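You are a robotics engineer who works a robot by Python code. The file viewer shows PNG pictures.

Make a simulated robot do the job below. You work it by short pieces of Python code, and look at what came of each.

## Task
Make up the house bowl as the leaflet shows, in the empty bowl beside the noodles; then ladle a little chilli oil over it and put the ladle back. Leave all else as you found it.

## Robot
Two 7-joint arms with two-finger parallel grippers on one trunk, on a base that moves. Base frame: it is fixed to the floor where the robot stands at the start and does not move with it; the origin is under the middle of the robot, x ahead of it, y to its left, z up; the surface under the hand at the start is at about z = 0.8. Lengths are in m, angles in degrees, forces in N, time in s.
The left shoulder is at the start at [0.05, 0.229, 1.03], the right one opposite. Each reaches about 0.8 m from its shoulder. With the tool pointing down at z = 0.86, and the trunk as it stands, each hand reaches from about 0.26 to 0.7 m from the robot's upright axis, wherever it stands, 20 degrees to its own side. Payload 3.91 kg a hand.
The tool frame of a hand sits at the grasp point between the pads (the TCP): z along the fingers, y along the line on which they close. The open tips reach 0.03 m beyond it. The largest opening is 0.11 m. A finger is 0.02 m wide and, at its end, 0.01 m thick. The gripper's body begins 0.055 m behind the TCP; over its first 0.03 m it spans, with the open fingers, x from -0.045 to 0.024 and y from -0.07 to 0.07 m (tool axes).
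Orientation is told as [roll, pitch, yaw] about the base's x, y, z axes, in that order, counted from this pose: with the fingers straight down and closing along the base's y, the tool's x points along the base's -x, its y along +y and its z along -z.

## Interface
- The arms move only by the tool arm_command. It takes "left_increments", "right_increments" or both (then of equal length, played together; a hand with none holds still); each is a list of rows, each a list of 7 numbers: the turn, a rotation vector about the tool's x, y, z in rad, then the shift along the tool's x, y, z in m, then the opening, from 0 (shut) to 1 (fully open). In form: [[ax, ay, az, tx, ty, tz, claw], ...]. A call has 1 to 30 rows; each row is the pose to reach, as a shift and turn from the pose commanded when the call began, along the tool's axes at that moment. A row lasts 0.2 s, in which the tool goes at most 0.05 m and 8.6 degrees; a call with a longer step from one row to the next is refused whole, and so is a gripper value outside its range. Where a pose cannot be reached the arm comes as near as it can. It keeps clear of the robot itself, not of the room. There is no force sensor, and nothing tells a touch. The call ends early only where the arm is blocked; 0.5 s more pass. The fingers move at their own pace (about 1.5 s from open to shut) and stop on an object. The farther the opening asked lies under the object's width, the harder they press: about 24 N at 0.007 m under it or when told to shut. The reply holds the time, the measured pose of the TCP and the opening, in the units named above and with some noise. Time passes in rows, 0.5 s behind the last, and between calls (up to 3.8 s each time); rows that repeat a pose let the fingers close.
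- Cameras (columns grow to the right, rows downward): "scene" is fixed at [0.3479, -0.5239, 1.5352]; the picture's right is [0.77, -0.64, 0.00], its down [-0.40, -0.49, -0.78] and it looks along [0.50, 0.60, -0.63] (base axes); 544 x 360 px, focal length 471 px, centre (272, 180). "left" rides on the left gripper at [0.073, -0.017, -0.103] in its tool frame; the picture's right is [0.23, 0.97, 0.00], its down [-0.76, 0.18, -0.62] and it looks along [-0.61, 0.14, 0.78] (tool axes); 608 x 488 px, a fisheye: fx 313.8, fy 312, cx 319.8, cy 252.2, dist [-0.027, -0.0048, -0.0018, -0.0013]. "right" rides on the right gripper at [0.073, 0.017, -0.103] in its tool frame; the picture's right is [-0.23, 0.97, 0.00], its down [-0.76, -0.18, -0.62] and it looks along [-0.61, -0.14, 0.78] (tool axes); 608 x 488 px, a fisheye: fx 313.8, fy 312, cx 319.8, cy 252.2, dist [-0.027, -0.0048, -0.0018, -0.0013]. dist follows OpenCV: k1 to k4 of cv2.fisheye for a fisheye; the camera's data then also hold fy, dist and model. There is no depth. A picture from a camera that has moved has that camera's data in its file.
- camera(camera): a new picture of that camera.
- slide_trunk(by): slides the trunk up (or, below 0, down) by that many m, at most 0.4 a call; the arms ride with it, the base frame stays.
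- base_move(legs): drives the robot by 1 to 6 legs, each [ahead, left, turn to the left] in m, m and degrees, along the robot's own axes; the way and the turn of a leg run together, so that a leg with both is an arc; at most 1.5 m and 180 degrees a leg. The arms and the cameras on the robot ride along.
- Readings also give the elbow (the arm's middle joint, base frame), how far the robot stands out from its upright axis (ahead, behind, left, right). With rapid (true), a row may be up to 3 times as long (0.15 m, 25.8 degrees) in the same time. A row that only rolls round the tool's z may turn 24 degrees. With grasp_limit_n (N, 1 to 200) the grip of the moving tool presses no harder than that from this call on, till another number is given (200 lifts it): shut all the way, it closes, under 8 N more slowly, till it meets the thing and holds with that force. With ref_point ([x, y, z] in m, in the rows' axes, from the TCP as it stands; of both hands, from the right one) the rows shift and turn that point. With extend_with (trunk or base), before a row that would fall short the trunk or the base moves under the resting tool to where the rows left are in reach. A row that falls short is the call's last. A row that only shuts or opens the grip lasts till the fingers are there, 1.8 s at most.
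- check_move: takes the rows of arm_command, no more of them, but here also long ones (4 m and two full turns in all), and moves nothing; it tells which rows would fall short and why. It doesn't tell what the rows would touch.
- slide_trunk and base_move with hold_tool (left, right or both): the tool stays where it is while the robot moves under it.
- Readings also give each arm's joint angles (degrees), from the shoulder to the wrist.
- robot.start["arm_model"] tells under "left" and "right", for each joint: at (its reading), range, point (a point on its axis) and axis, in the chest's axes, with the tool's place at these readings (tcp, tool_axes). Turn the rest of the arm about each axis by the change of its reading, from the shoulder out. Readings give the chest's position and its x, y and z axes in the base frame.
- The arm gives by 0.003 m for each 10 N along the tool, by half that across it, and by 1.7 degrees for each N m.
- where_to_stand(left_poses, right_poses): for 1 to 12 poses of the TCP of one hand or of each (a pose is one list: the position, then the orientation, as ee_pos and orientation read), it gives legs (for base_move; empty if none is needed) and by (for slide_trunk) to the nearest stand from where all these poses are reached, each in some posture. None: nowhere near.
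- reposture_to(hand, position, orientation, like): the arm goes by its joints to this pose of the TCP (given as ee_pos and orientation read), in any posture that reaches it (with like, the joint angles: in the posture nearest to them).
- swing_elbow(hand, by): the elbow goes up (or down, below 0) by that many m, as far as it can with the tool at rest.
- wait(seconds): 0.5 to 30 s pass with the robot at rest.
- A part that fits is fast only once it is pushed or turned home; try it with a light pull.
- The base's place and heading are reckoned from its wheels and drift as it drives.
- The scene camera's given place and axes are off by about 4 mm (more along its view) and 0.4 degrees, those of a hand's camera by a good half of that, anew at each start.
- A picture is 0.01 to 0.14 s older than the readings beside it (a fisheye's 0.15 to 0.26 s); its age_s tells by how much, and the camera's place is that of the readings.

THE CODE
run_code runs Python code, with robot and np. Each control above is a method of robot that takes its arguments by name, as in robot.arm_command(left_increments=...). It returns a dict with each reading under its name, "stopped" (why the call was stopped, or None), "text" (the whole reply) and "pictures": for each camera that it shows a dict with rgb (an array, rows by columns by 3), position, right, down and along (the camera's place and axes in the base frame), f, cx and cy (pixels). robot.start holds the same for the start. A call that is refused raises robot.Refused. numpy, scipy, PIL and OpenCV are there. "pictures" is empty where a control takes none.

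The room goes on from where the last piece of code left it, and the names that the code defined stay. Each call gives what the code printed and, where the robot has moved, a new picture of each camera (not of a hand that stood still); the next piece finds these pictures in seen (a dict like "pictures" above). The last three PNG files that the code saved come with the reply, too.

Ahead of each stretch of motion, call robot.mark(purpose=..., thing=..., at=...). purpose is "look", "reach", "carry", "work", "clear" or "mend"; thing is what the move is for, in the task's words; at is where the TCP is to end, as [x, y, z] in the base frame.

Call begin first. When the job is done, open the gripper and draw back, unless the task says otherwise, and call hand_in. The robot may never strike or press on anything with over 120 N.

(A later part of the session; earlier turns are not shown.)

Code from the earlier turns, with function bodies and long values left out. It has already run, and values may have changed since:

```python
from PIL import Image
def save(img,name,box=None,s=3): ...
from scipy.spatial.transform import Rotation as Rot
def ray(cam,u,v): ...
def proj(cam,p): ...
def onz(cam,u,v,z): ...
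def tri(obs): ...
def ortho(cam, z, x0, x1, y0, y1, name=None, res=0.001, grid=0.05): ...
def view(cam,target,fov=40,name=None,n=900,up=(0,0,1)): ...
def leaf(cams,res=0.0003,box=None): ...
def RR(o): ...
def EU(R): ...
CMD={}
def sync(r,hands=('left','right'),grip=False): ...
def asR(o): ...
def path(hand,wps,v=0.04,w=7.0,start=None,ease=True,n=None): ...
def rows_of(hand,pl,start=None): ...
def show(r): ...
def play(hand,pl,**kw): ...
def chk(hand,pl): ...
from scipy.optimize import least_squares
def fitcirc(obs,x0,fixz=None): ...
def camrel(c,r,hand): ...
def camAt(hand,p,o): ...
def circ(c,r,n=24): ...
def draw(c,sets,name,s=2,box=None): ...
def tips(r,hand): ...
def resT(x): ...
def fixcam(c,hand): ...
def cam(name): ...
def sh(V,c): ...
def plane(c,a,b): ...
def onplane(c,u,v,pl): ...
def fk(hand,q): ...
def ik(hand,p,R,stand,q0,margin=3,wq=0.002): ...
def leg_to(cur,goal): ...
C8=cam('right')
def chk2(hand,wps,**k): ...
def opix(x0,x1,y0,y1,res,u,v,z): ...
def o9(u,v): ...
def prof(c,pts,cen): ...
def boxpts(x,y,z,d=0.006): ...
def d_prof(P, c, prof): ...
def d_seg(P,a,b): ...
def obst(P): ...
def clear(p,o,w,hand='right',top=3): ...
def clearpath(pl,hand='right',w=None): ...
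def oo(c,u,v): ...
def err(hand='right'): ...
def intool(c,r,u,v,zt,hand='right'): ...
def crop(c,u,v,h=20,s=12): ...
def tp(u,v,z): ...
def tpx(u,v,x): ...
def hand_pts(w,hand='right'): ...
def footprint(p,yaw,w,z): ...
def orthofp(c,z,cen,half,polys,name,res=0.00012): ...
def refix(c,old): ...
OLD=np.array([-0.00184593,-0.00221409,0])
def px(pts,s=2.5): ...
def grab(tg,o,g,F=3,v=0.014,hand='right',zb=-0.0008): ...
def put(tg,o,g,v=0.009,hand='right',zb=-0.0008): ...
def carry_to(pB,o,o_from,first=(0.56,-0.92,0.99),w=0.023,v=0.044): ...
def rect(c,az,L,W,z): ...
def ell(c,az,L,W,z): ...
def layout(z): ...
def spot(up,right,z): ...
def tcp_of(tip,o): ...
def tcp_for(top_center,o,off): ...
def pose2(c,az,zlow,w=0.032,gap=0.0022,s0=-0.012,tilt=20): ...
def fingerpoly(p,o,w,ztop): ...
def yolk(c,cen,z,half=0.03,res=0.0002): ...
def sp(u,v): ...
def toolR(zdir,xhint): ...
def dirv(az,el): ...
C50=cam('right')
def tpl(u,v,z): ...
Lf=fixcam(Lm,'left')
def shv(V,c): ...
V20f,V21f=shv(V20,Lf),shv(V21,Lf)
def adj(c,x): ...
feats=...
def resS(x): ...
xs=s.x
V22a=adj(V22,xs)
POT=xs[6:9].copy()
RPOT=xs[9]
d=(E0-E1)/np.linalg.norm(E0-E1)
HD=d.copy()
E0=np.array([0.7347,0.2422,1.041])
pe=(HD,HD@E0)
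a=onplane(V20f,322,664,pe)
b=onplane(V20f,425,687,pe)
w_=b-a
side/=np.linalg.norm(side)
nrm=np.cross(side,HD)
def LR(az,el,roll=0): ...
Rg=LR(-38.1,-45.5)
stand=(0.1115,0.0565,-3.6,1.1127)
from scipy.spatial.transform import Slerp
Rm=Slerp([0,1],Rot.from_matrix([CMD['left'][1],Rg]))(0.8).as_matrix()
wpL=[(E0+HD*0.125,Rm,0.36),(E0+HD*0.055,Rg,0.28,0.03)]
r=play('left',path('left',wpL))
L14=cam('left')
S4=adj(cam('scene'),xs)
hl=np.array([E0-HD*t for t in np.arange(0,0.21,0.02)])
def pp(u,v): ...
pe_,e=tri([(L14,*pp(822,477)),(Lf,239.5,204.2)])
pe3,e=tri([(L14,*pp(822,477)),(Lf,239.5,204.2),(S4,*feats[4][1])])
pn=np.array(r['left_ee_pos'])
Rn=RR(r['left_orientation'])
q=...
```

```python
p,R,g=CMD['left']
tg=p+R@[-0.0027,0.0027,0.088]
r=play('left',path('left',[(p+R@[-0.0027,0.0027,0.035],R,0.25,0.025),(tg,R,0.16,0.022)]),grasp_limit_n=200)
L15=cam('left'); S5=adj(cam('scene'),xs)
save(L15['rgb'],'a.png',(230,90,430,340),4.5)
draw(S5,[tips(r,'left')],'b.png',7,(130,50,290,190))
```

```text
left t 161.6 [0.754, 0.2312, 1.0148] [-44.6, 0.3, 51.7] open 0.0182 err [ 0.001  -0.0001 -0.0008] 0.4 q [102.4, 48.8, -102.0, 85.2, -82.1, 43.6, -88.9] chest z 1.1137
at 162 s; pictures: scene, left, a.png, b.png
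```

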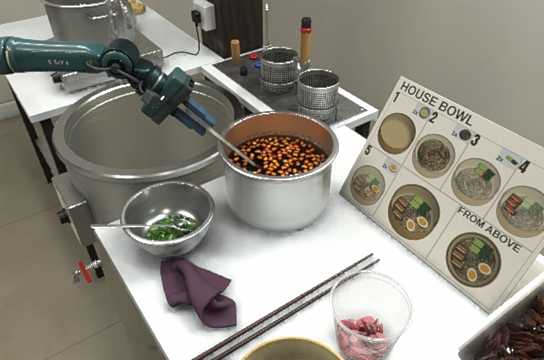

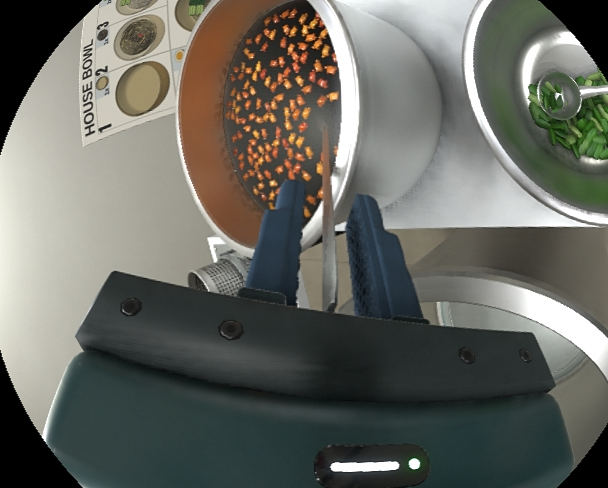

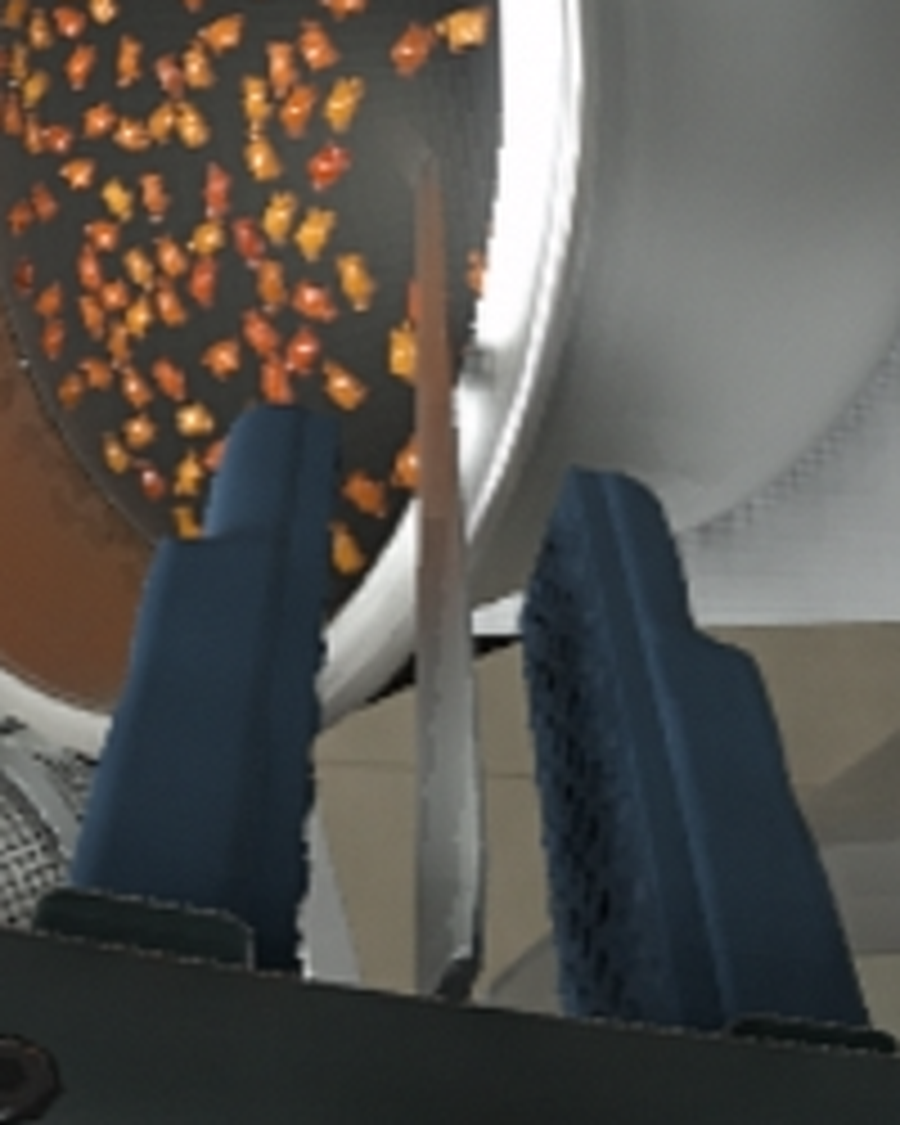

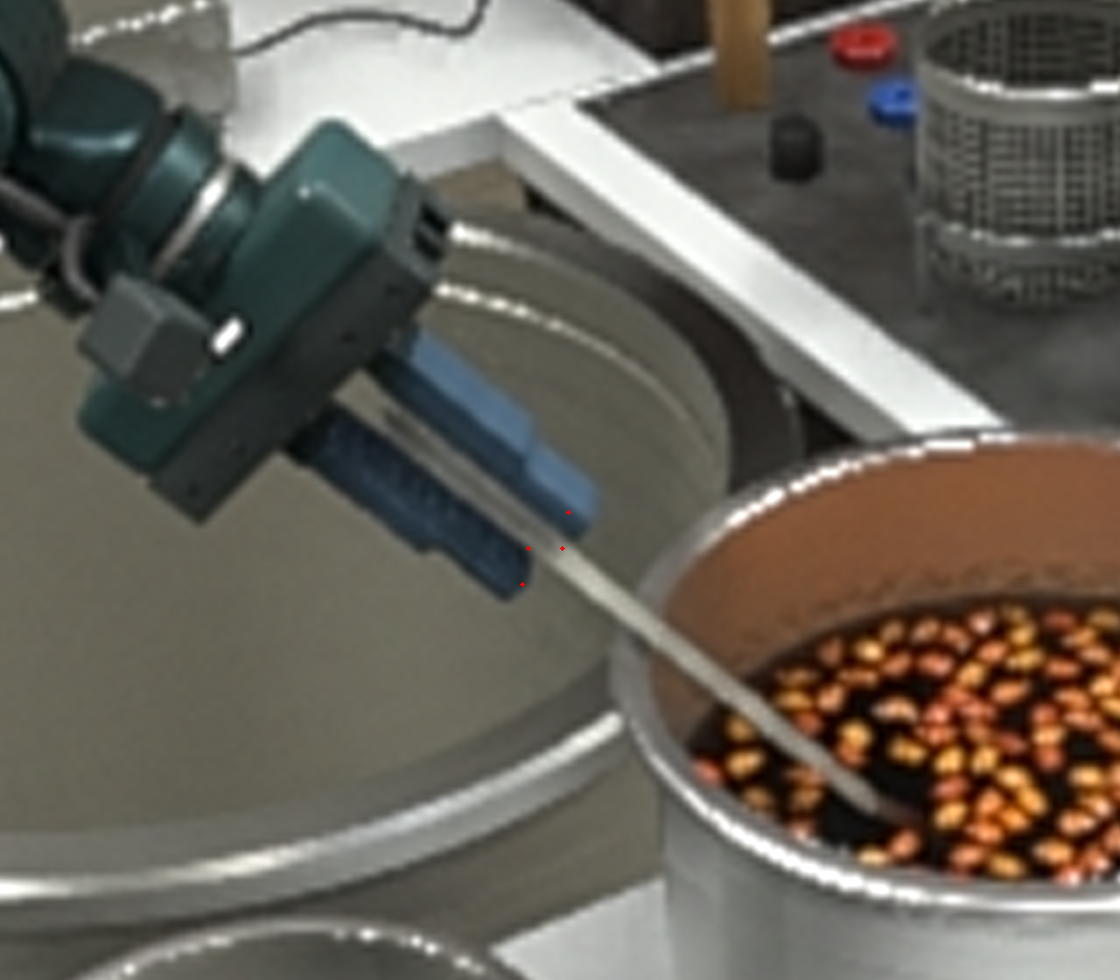

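```python
V23=view(C50,(0.585,-0.735,0.82),18,'a.png',800)
V24=view(refix(C8,OLD),(0.585,-0.735,0.82),14,'b.png',800)
V25=view(L15,(0.65,0.17,0.825),18,None,700); V26=view(Lf,(0.65,0.17,0.825),10,None,700)
Image.fromarray(np.hstack([V25['rgb'],V26['rgb']])).save('c.png')
```

```text
at 162 s; pictures: a.png, b.png, c.png
```

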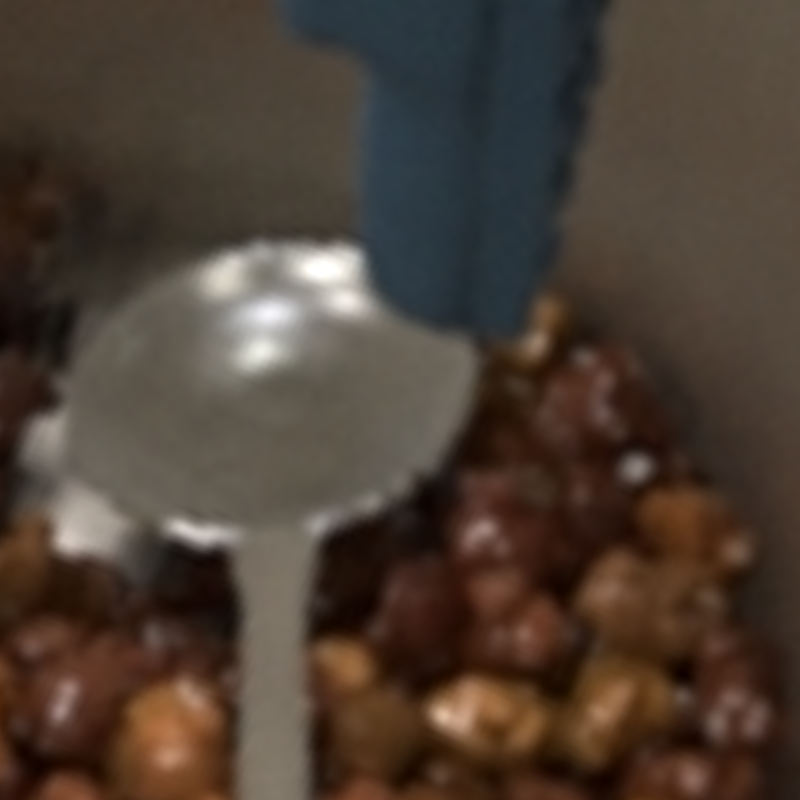

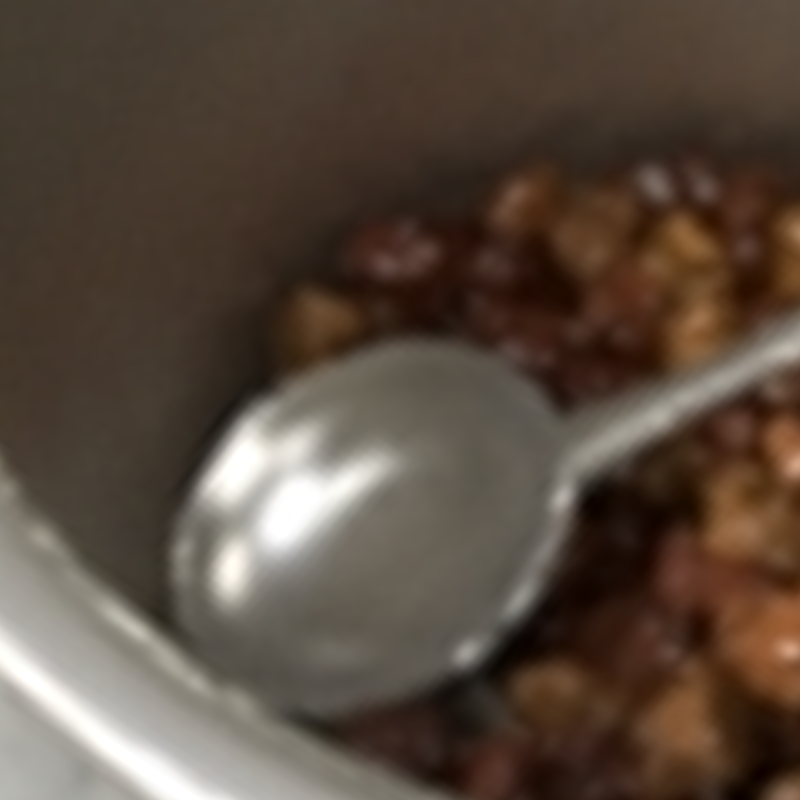

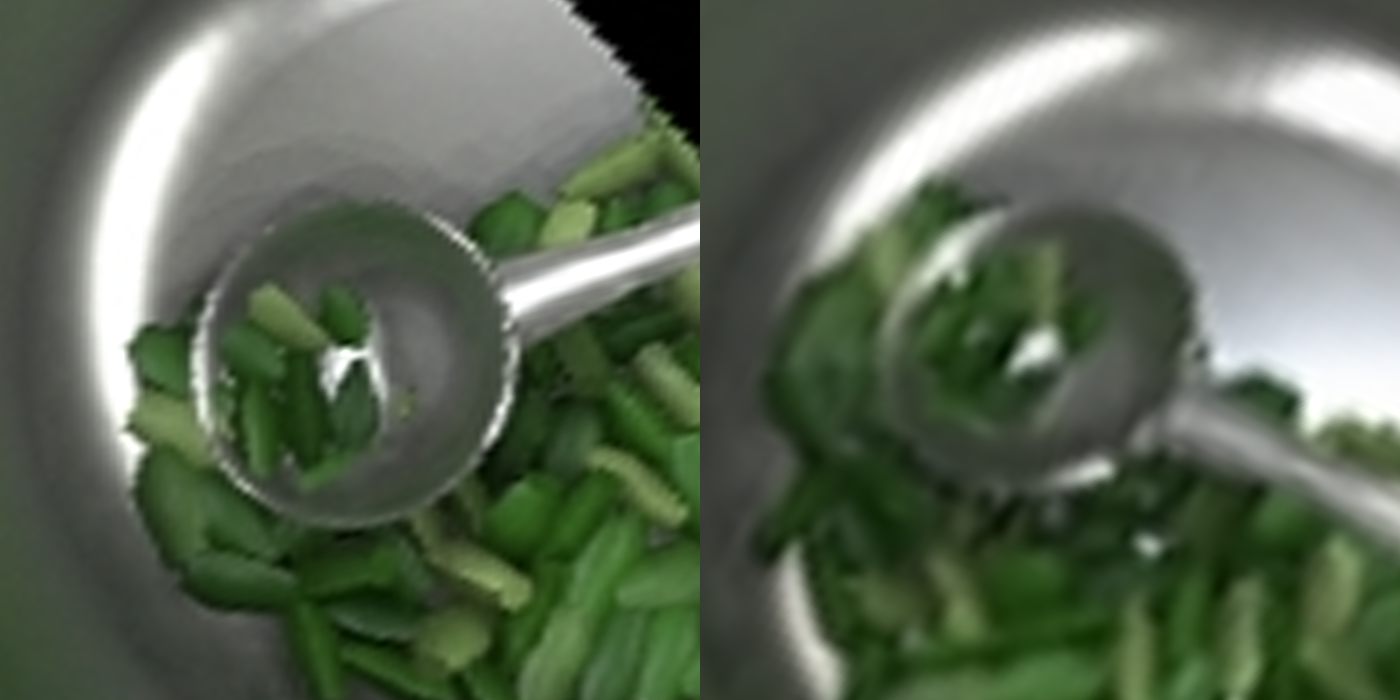

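```python
p,R,g=CMD['left']; GL=(p.copy(),R.copy()); GLm=(np.array(r['left_ee_pos']),RR(r['left_orientation']))
r=play('left',[(p,R,0.0)])
L16=cam('left')
if 0.0005<r['left_opening']<0.012:
    AZ=-38.1; TR=0.255
    root0=p+R@[0,0,TR]; fw=dirv(AZ,0); print(root0)
    def lad(pt,R_,off): return np.array(pt)-R_@np.array(off)
    wp=[]
    for dz,df,el in ((0.025,0.002,-43),(0.06,0.006,-34),(0.105,0.008,-31)):
        R_=LR(AZ,el); wp.append((lad(root0+[0,0,dz]+fw*df,R_,(0,0,TR)),R_,0,0.012))
    pl=path('left',wp,w=2.0); print(len(pl),[np.round(w[0],3) for w in wp])
    if chk2('left',wp,w=2.0):
        robot.mark(purpose='work',thing='ladle: scoop chilli oil',at=list(map(float,wp[-1][0])))
        r=play('left',pl)
        L17=cam('left'); S6=adj(cam('scene'),xs)
        save(L17['rgb'],'a.png',(230,30,430,230),5)
        save(S6['rgb'],'b.png',(200,90,350,200),7)
```

```text
left t 162.6 [0.7541, 0.2312, 1.0148] [-44.1, 0.2, 51.7] open 0.0027 err [ 0.0011 -0.0001 -0.0008] 0.5 q [102.5, 48.6, -102.0, 85.1, -82.0, 44.0, -88.9] chest z 1.1137
[0.893695   0.12097318 0.83367563]
10 [array([0.749, 0.235, 1.033]), array([0.732, 0.248, 1.036]), array([0.728, 0.251, 1.07 ])]
   every row is in reach
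left t 165.1 [0.7283, 0.2505, 1.071] [-58.9, 0.3, 52.0] open 0.0027 err [ 0.0003 -0.0004  0.001 ] 0.3 q [106.0, 59.9, -100.9, 97.2, -85.1, 33.1, -85.8] chest z 1.1128
at 165 s; pictures: scene, left, a.png, b.png
```

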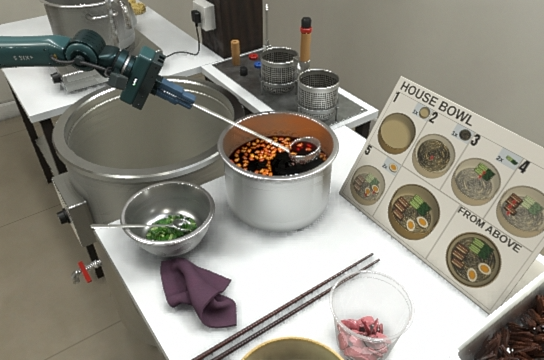

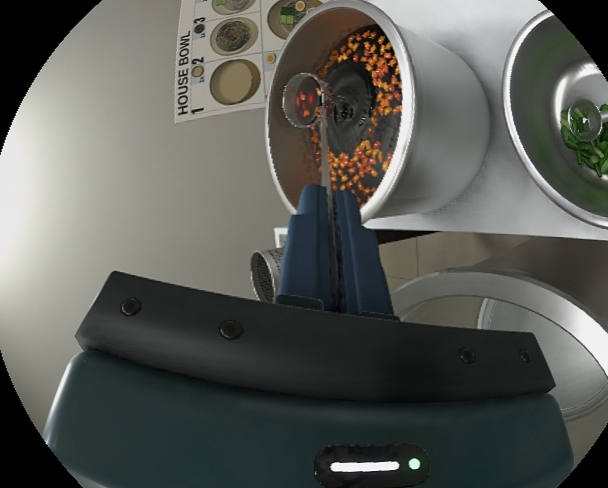

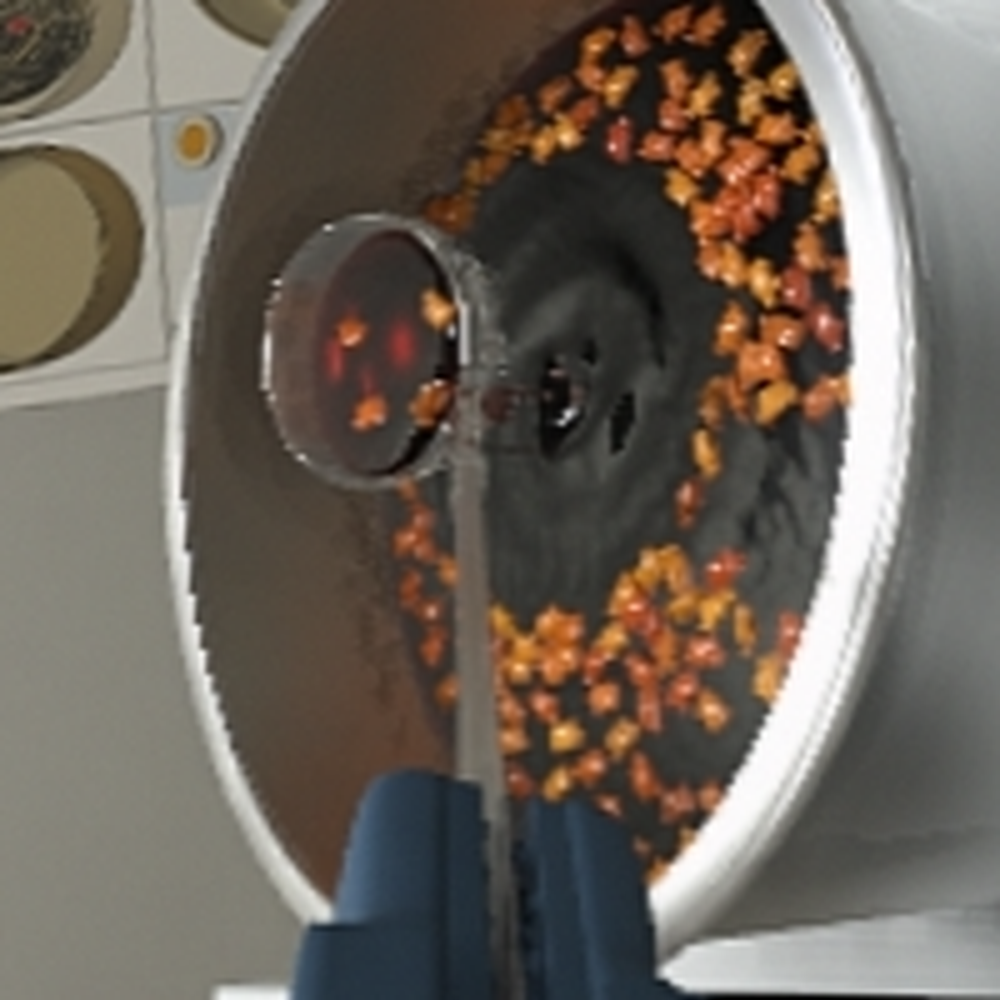

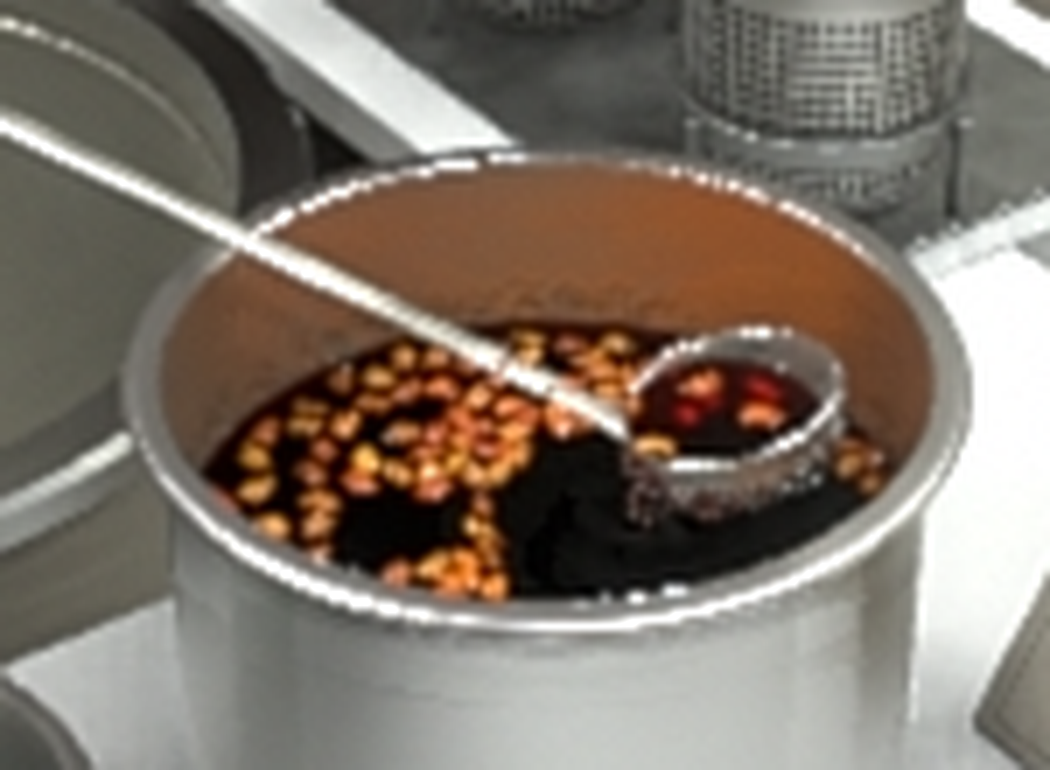

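```python
L18=cam('left'); S7=adj(cam('scene'),xs)
save(L18['rgb'],'L18.png',(230,30,400,170),5)
save(S7['rgb'],'S7.png',(200,90,400,230),6)
save(L18['rgb'],'L18full.png',None,2)
print(CMD['left'])
```

```text
(array([0.72798406, 0.25090715, 1.07001033]), array([[-6.17035875e-01, -4.05301499e-01,  6.74534969e-01],
       [-7.86935022e-01,  3.17796969e-01, -5.28902976e-01],
       [-1.66533454e-16, -8.57167301e-01, -5.15038075e-01]]), 0.0)
at 167 s; pictures: L18.png, S7.png, L18full.png
```

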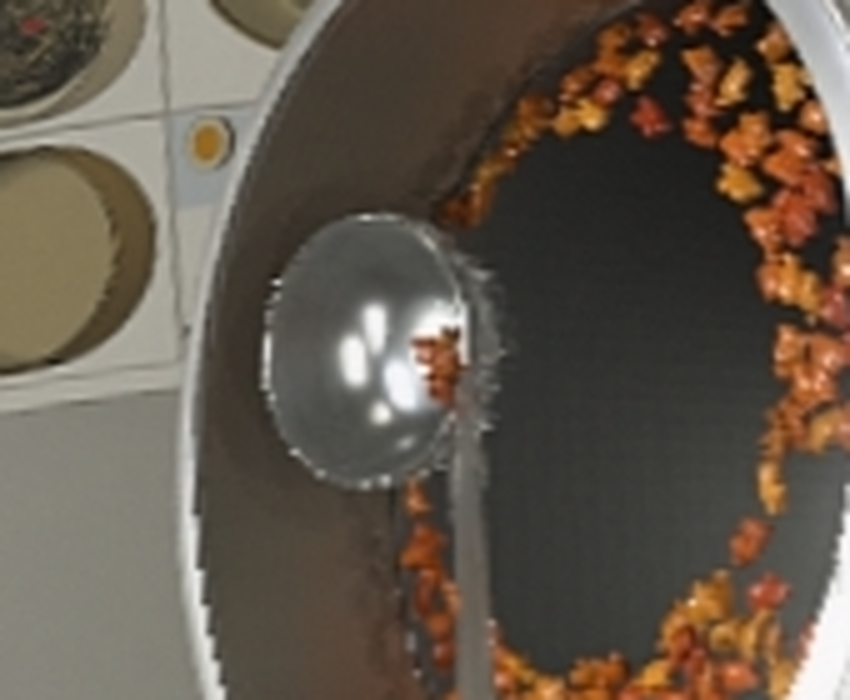

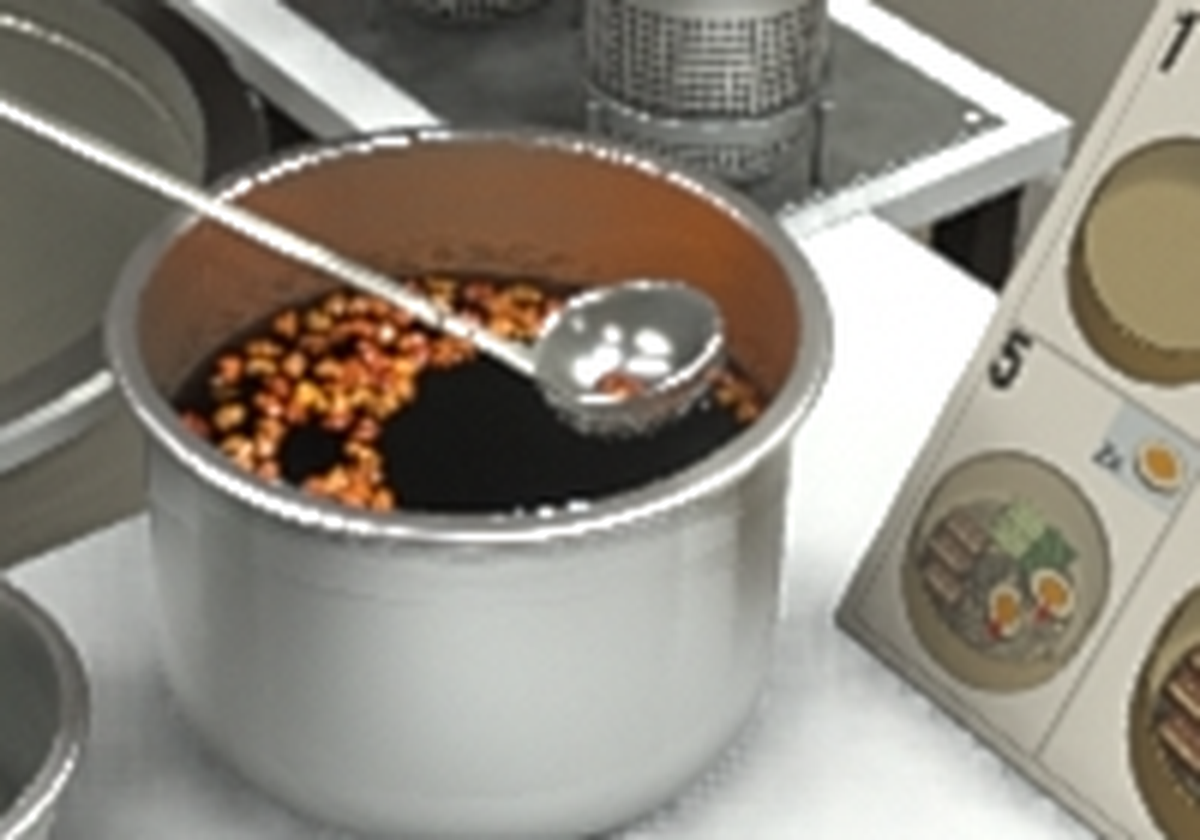

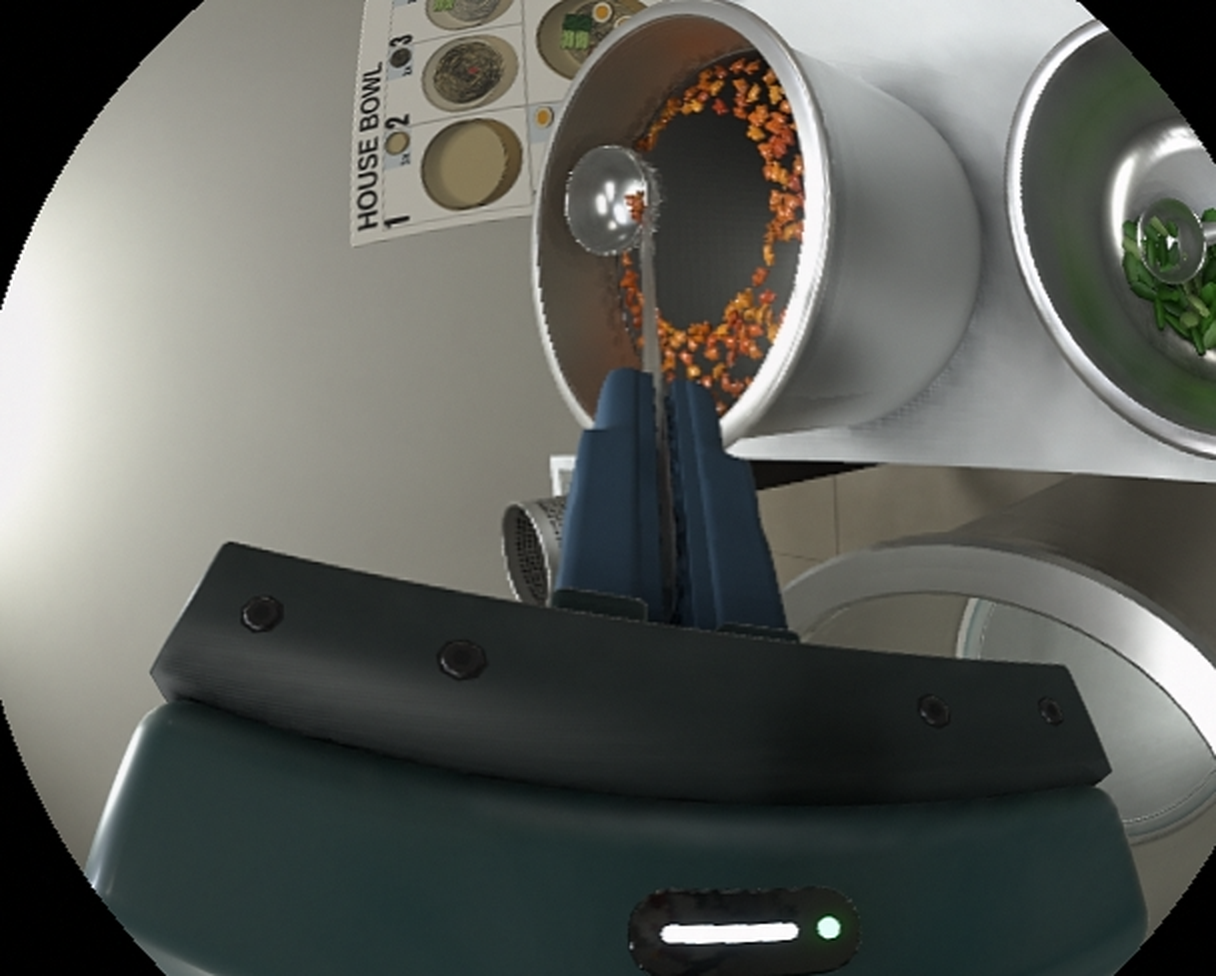

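```python
save(L17['rgb'],'a.png',(270,60,350,140),10)
save(L18['rgb'],'b.png',(270,60,350,140),10)
a=Image.fromarray(S6['rgb']).crop((280,125,330,175)).resize((700,700),Image.LANCZOS)
b=Image.fromarray(S7['rgb']).crop((280,125,330,175)).resize((700,700),Image.LANCZOS)
im=Image.new('RGB',(1400,700)); im.paste(a,(0,0)); im.paste(b,(700,0)); im.save('c.png')
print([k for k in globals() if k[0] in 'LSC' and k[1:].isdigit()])
```

```text
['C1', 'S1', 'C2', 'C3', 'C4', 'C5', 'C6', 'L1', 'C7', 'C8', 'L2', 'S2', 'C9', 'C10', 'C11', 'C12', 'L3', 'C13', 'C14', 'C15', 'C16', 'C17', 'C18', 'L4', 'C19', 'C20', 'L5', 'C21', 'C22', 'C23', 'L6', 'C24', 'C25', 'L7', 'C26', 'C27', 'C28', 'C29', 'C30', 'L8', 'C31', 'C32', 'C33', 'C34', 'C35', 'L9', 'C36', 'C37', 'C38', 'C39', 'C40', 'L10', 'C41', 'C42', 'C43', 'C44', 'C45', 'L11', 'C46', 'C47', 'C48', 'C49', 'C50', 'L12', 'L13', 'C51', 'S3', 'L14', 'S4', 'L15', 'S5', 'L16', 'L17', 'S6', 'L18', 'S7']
at 167 s; pictures: a.png, b.png, c.png
```

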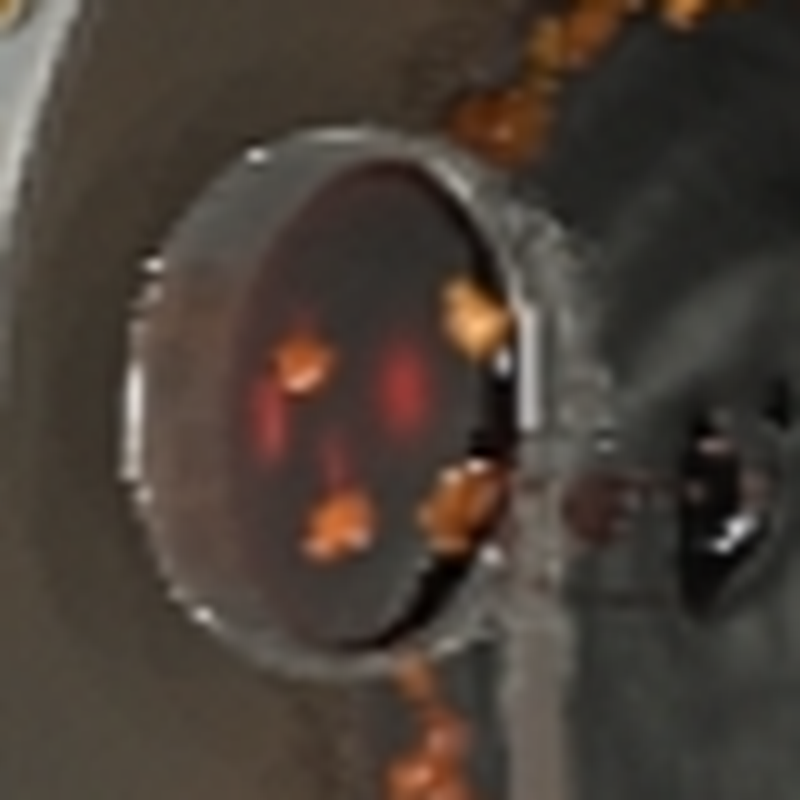

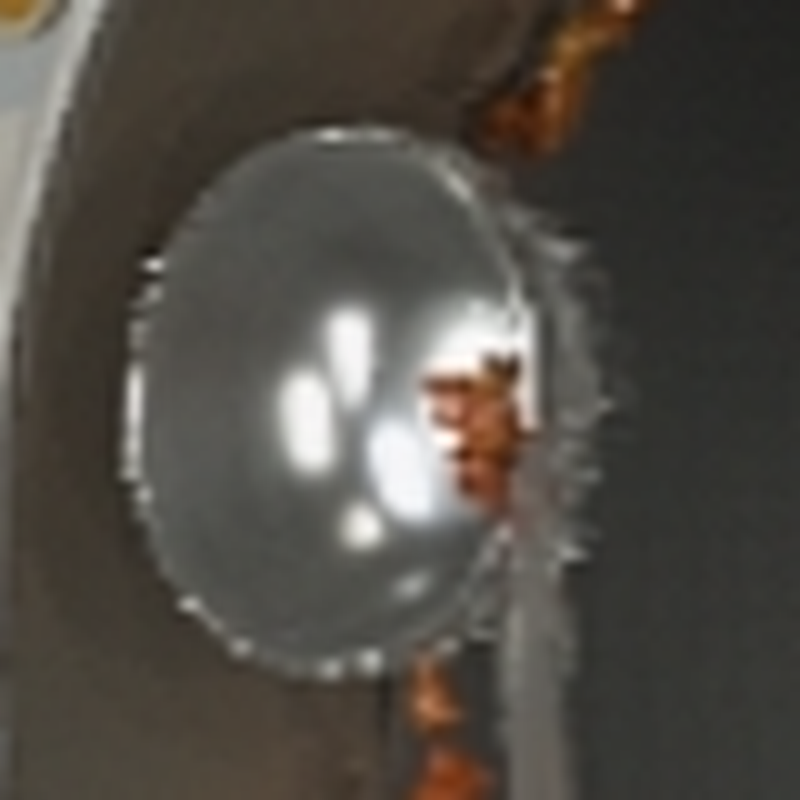

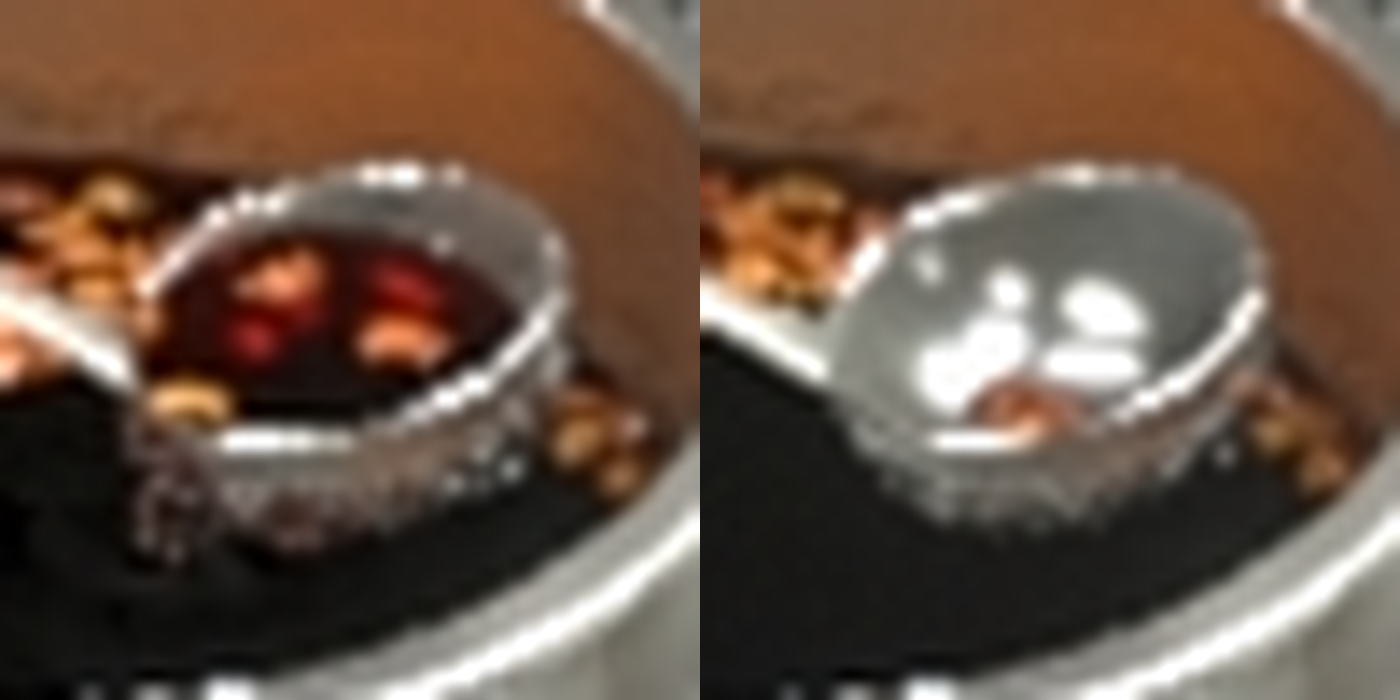

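```python
print(r['time_s'], r['left_ee_pos'], r['left_orientation'])
pL=np.array([(135,400),(150,290),(190,210),(255,153),(340,133),(420,150),(470,200),(515,280),(530,350),(520,470),(490,560),(430,635),(340,668),(245,650),(188,603),(143,500)])/10+[270,60]-0.5
pS=np.array([(835,340),(865,265),(930,215),(1000,188),(1085,175),(1180,185),(1240,230),(1258,295),(1215,355),(1150,398),(1060,432),(970,440),(890,425),(845,390)],float)
pS[:,0]-=700; pS=pS/14+[280,125]-0.5
def fitrim(obs,x0):
    def res(x):
        c=x[:3]; n=dirv(x[3],x[4]); out=[]
        for cm,pts in obs:
            d=ray(cm,pts[:,0],pts[:,1]); o=np.asarray(cm['position'])
            u=np.cross(n,[0,1,0]);u/=np.linalg.norm(u); v=np.cross(n,u)
            a=np.linspace(0,2*np.pi,720); P=c+x[5]*(np.outer(np.cos(a),u)+np.outer(np.sin(a),v))
            q=proj(cm,P)
            for p_ in pts:
                dd=np.linalg.norm(q-p_,axis=1); i=dd.argmin(); t=q[(i+1)%720]-q[i-1]; t/=np.linalg.norm(t)+1e-12
                out.append(t[0]*(p_-q[i])[1]-t[1]*(p_-q[i])[0])
        return np.array(out)
    s=least_squares(res,x0,x_scale=[.01,.01,.01,10,10,.01])
    return s.x,np.sqrt(np.mean(s.fun**2))
pt=np.array(r['left_ee_pos']); Rt=RR(r['left_orientation'])
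x0=list(pt+Rt@np.array([0,-0.02,0.275]))+[142,65,0.03]
x,rms=fitrim([(L18,pL),(S7,pS)],x0)
print(np.round(x,4),rms)
print('tool frame centre',np.round(Rt.T@(x[:3]-pt),4),'normal',np.round(Rt.T@dirv(x[3],x[4]),3))
save(L16['rgb'],'a.png',(230,0,450,250),4)
save(S7['rgb'],'b.png',None,2.5)
```

```text
165.1 [0.7283, 0.2505, 1.071] [-58.9, 0.3, 52.0]
[9.337000e-01 9.130000e-02 9.439000e-01 1.396267e+02 7.470740e+01
 3.510000e-02] 0.4196221753588674
tool frame centre [-0.0017 -0.0254  0.2882] normal [-0.006 -0.69  -0.724]
at 167 s; pictures: a.png, b.png
```

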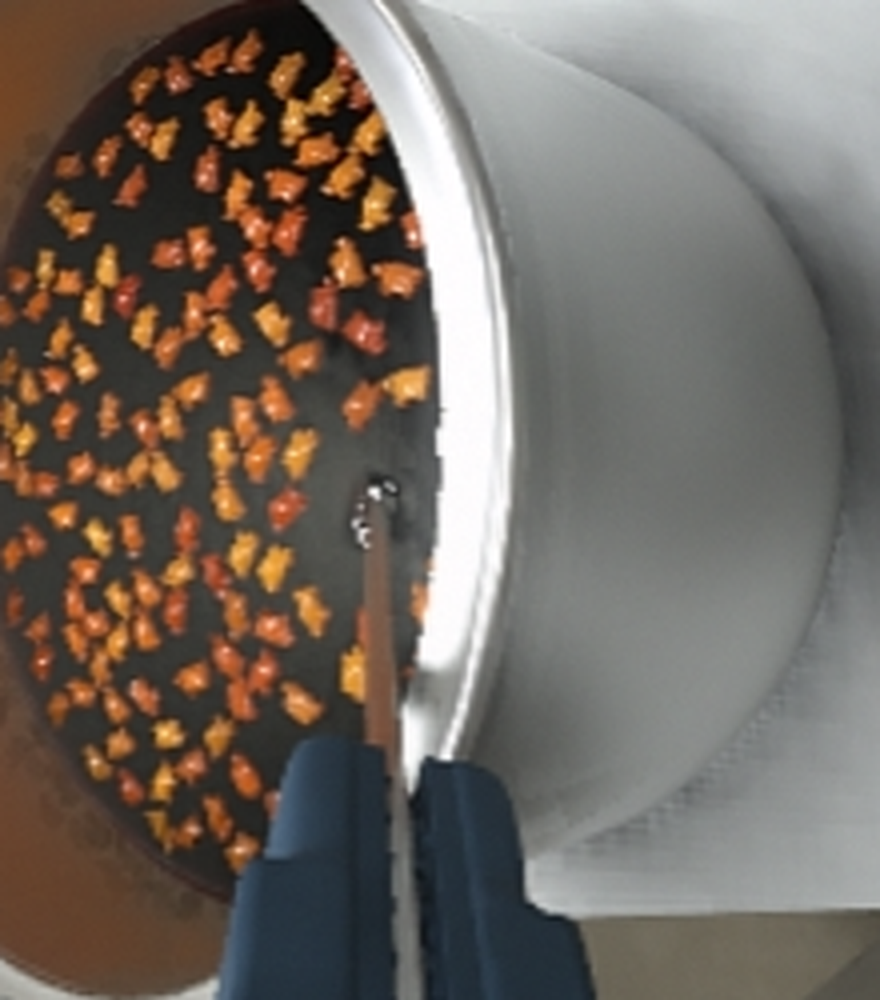

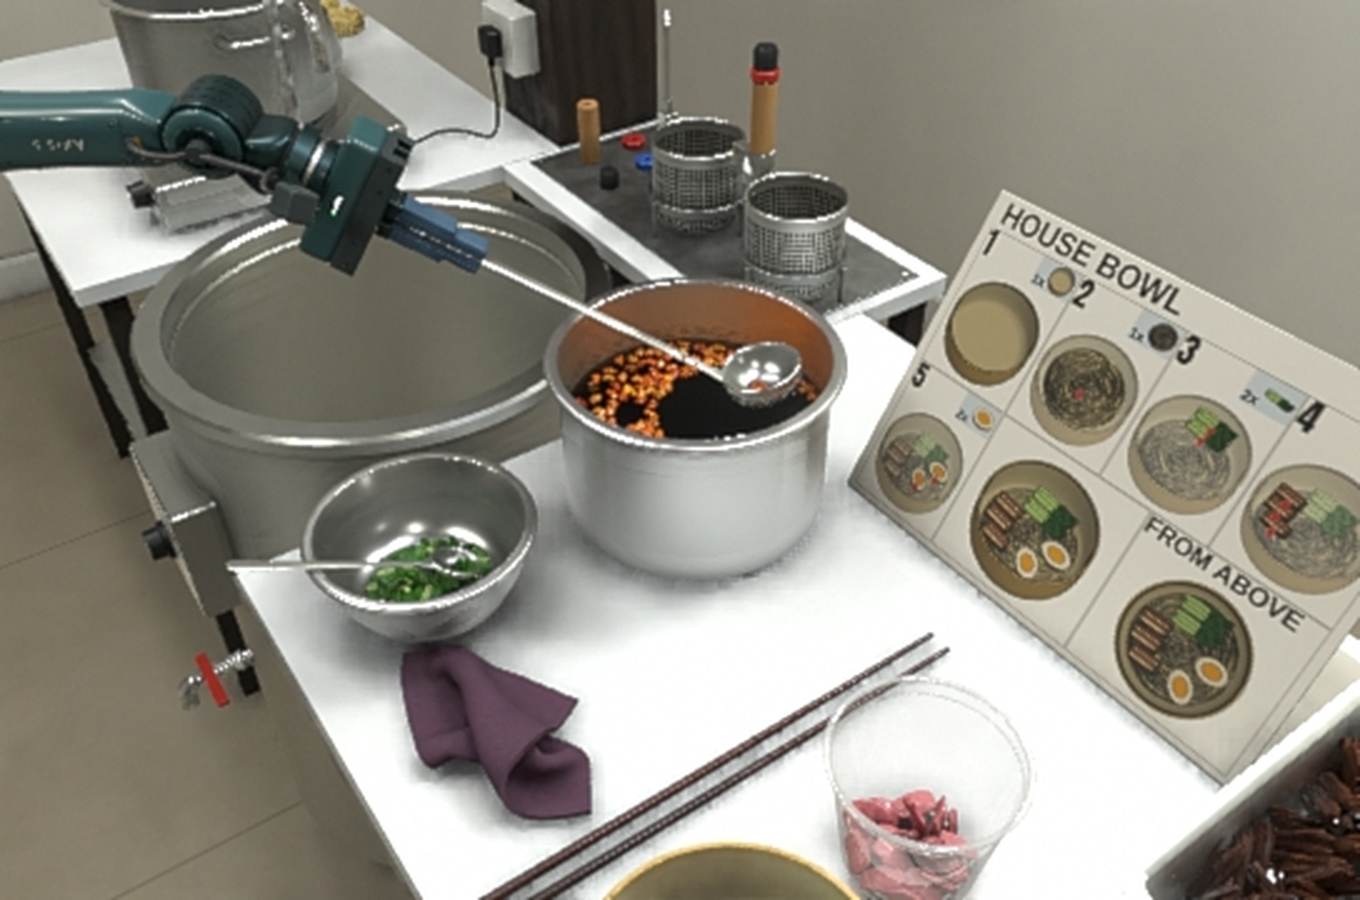

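```python
CUP=Rt.T@(x[:3]-pt); CN=Rt.T@dirv(x[3],x[4]); CR=x[5]
sets=[circ((POT[0],POT[1],z),0.118) if False else np.array([[POT[0]+0.118*np.cos(a),POT[1]+0.118*np.sin(a),z] for a in np.linspace(0,2*np.pi,90)]) for z in (0.89,0.90,0.91)]
draw(S7,sets,'a.png',7,(205,100,350,190))
draw(L18,sets,'b.png',4,(250,0,430,230))
print('splash L17',onz(L17,270+73-0.5,60+50-0.5,0.90),'lip',x[:3]+CR*np.array([np.cos(np.radians(139.6)),np.sin(np.radians(139.6)),0]))
Rl=LR(-38.1,-46)
pc=np.array(POT[:2])+0.035*dirv(-38.1,0)[:2]
wps=[(lad([*pc,0.886],Rl,CUP),Rl,0),(lad([*pc,1.005],Rl,CUP),Rl,0)]
print([np.round(w[0],3) for w in wps], Rl@CN)
chk2('left',wps)
```

```text
splash L17 [0.90847706 0.10882996 0.9       ] lip [0.90697006 0.1140752  0.94387918]
[array([0.742, 0.236, 1.076]), array([0.742, 0.236, 1.195])] [-0.0015878   0.00870592  0.99996084]
   every row is in reach
at 167 s; pictures: scene, a.png, b.png
```

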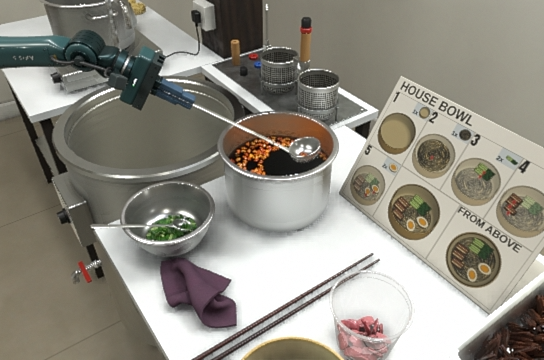

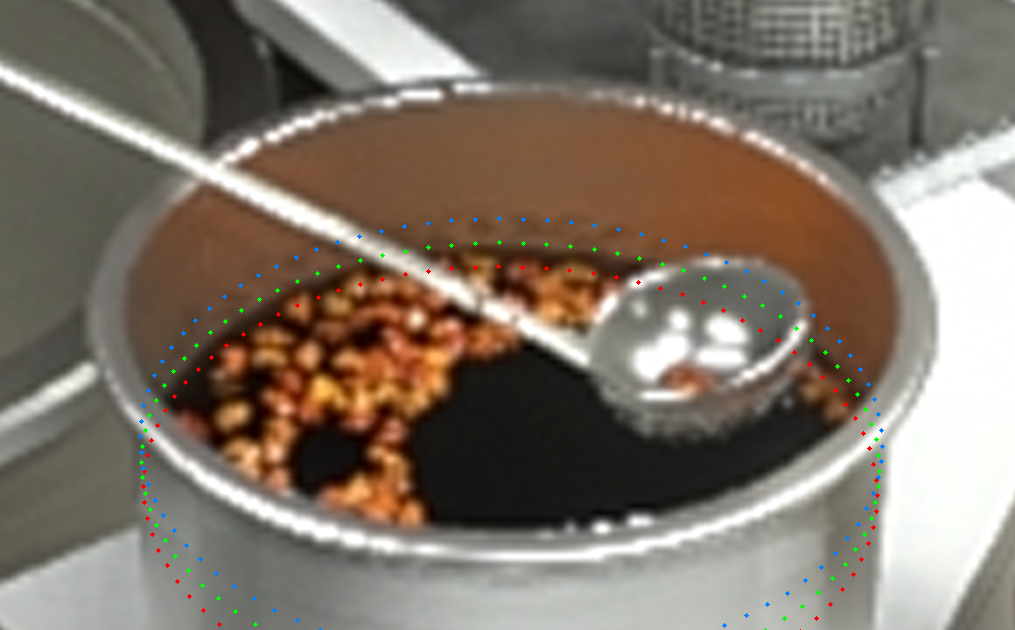

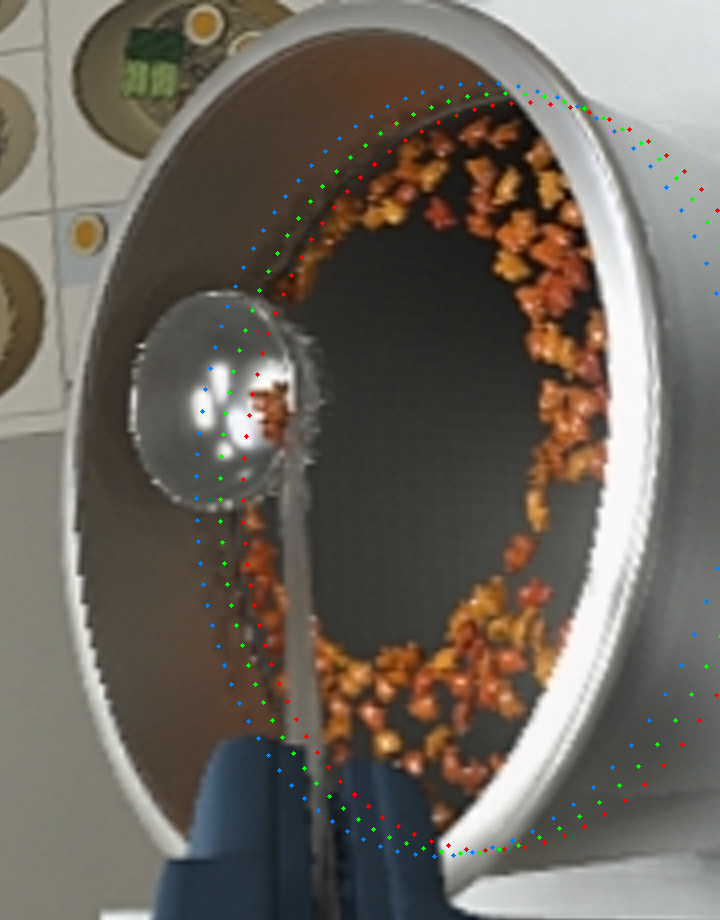

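```python
print(tri([(L18,317.5,102.5),(S7,280+330/14-0.5,125+410/14-0.5)]))
pA=lad([*pc,0.882],Rl,CUP); pB=lad([*pc,1.005],Rl,CUP)
robot.mark(purpose='mend',thing='ladle: dip it again in the chilli oil, level',at=[float(v) for v in pB])
pl=path('left',[(pA,Rl,0)],v=0.02,w=4)
pl+= [pl[-1]]*2
pl+=path('left',[(pB,Rl,0)],v=0.018,w=4,start=pl[-1])
print(len(pl))
r=play('left',pl)
L19=cam('left'); S8=adj(cam('scene'),xs)
save(L19['rgb'],'a.png',(250,40,390,160),7)
save(S8['rgb'],'b.png',(230,80,360,190),8)
```

```text
(array([0.93482728, 0.09329238, 0.92122571]), array([1.2, 0.6]))
15
left t 170.8 [0.7412, 0.2376, 1.1953] [-44.2, 0.3, 51.8] open 0.0027 err [-0.0009  0.0014  0.0006] 0.4 q [119.3, 43.2, -96.2, 73.2, -70.8, 65.3, -92.7] chest z 1.1111
Traceback (most recent call last):
  File "code94", line 10, in <module>
    L19=cam('left'); S8=adj(cam('scene'),xs)
  File "code13", line 21, in cam
    return c if name=='scene' else fixcam(c,name)
                                   ~~~~~~^^^^^^^^
  File "code13", line 15, in fixcam
    Rc=np.stack([c['right'],c['down'],c['along']],1); Rt=np.stack([CR[hand][k] for k in ('right','down','along')],1)
                                                                   ~~^^^^^^
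IndexError: invalid index to scalar variable.
at 171 s; pictures: scene, left
```

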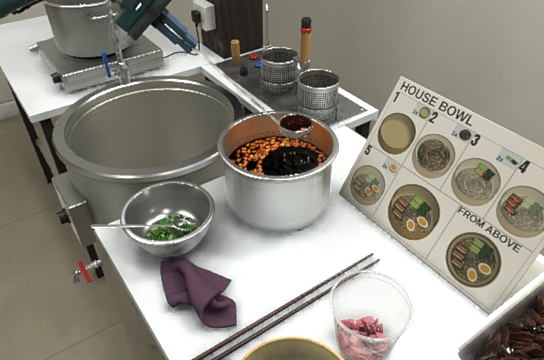

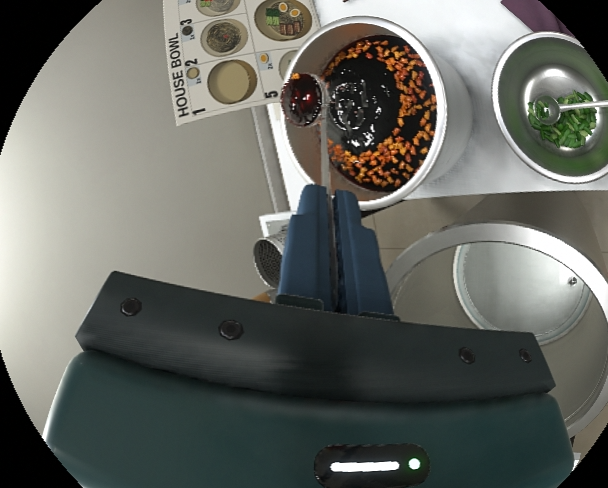

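```python
Lr=seen['left']; Sr=seen['scene']
L19r=robot.camera(camera='left'); print(L19r['text'][:200])
L19r=L19r['pictures']['left']; S8=adj(robot.camera(camera='scene')['pictures']['scene'],xs)
def two(a,b,box,s,name):
    A=Image.fromarray(a).crop(box); B=Image.fromarray(b).crop(box); w,h=int(A.width*s),int(A.height*s)
    im=Image.new('RGB',(2*w,h)); im.paste(A.resize((w,h),Image.LANCZOS),(0,0)); im.paste(B.resize((w,h),Image.LANCZOS),(w,0)); im.save(name)
two(Lr['rgb'],L19r['rgb'],(270,55,390,150),6.5,'a.png')
two(Sr['rgb'],S8['rgb'],(260,100,335,185),10,'b.png')
```

```text
taken
at 174 s; pictures: a.png, b.png
```

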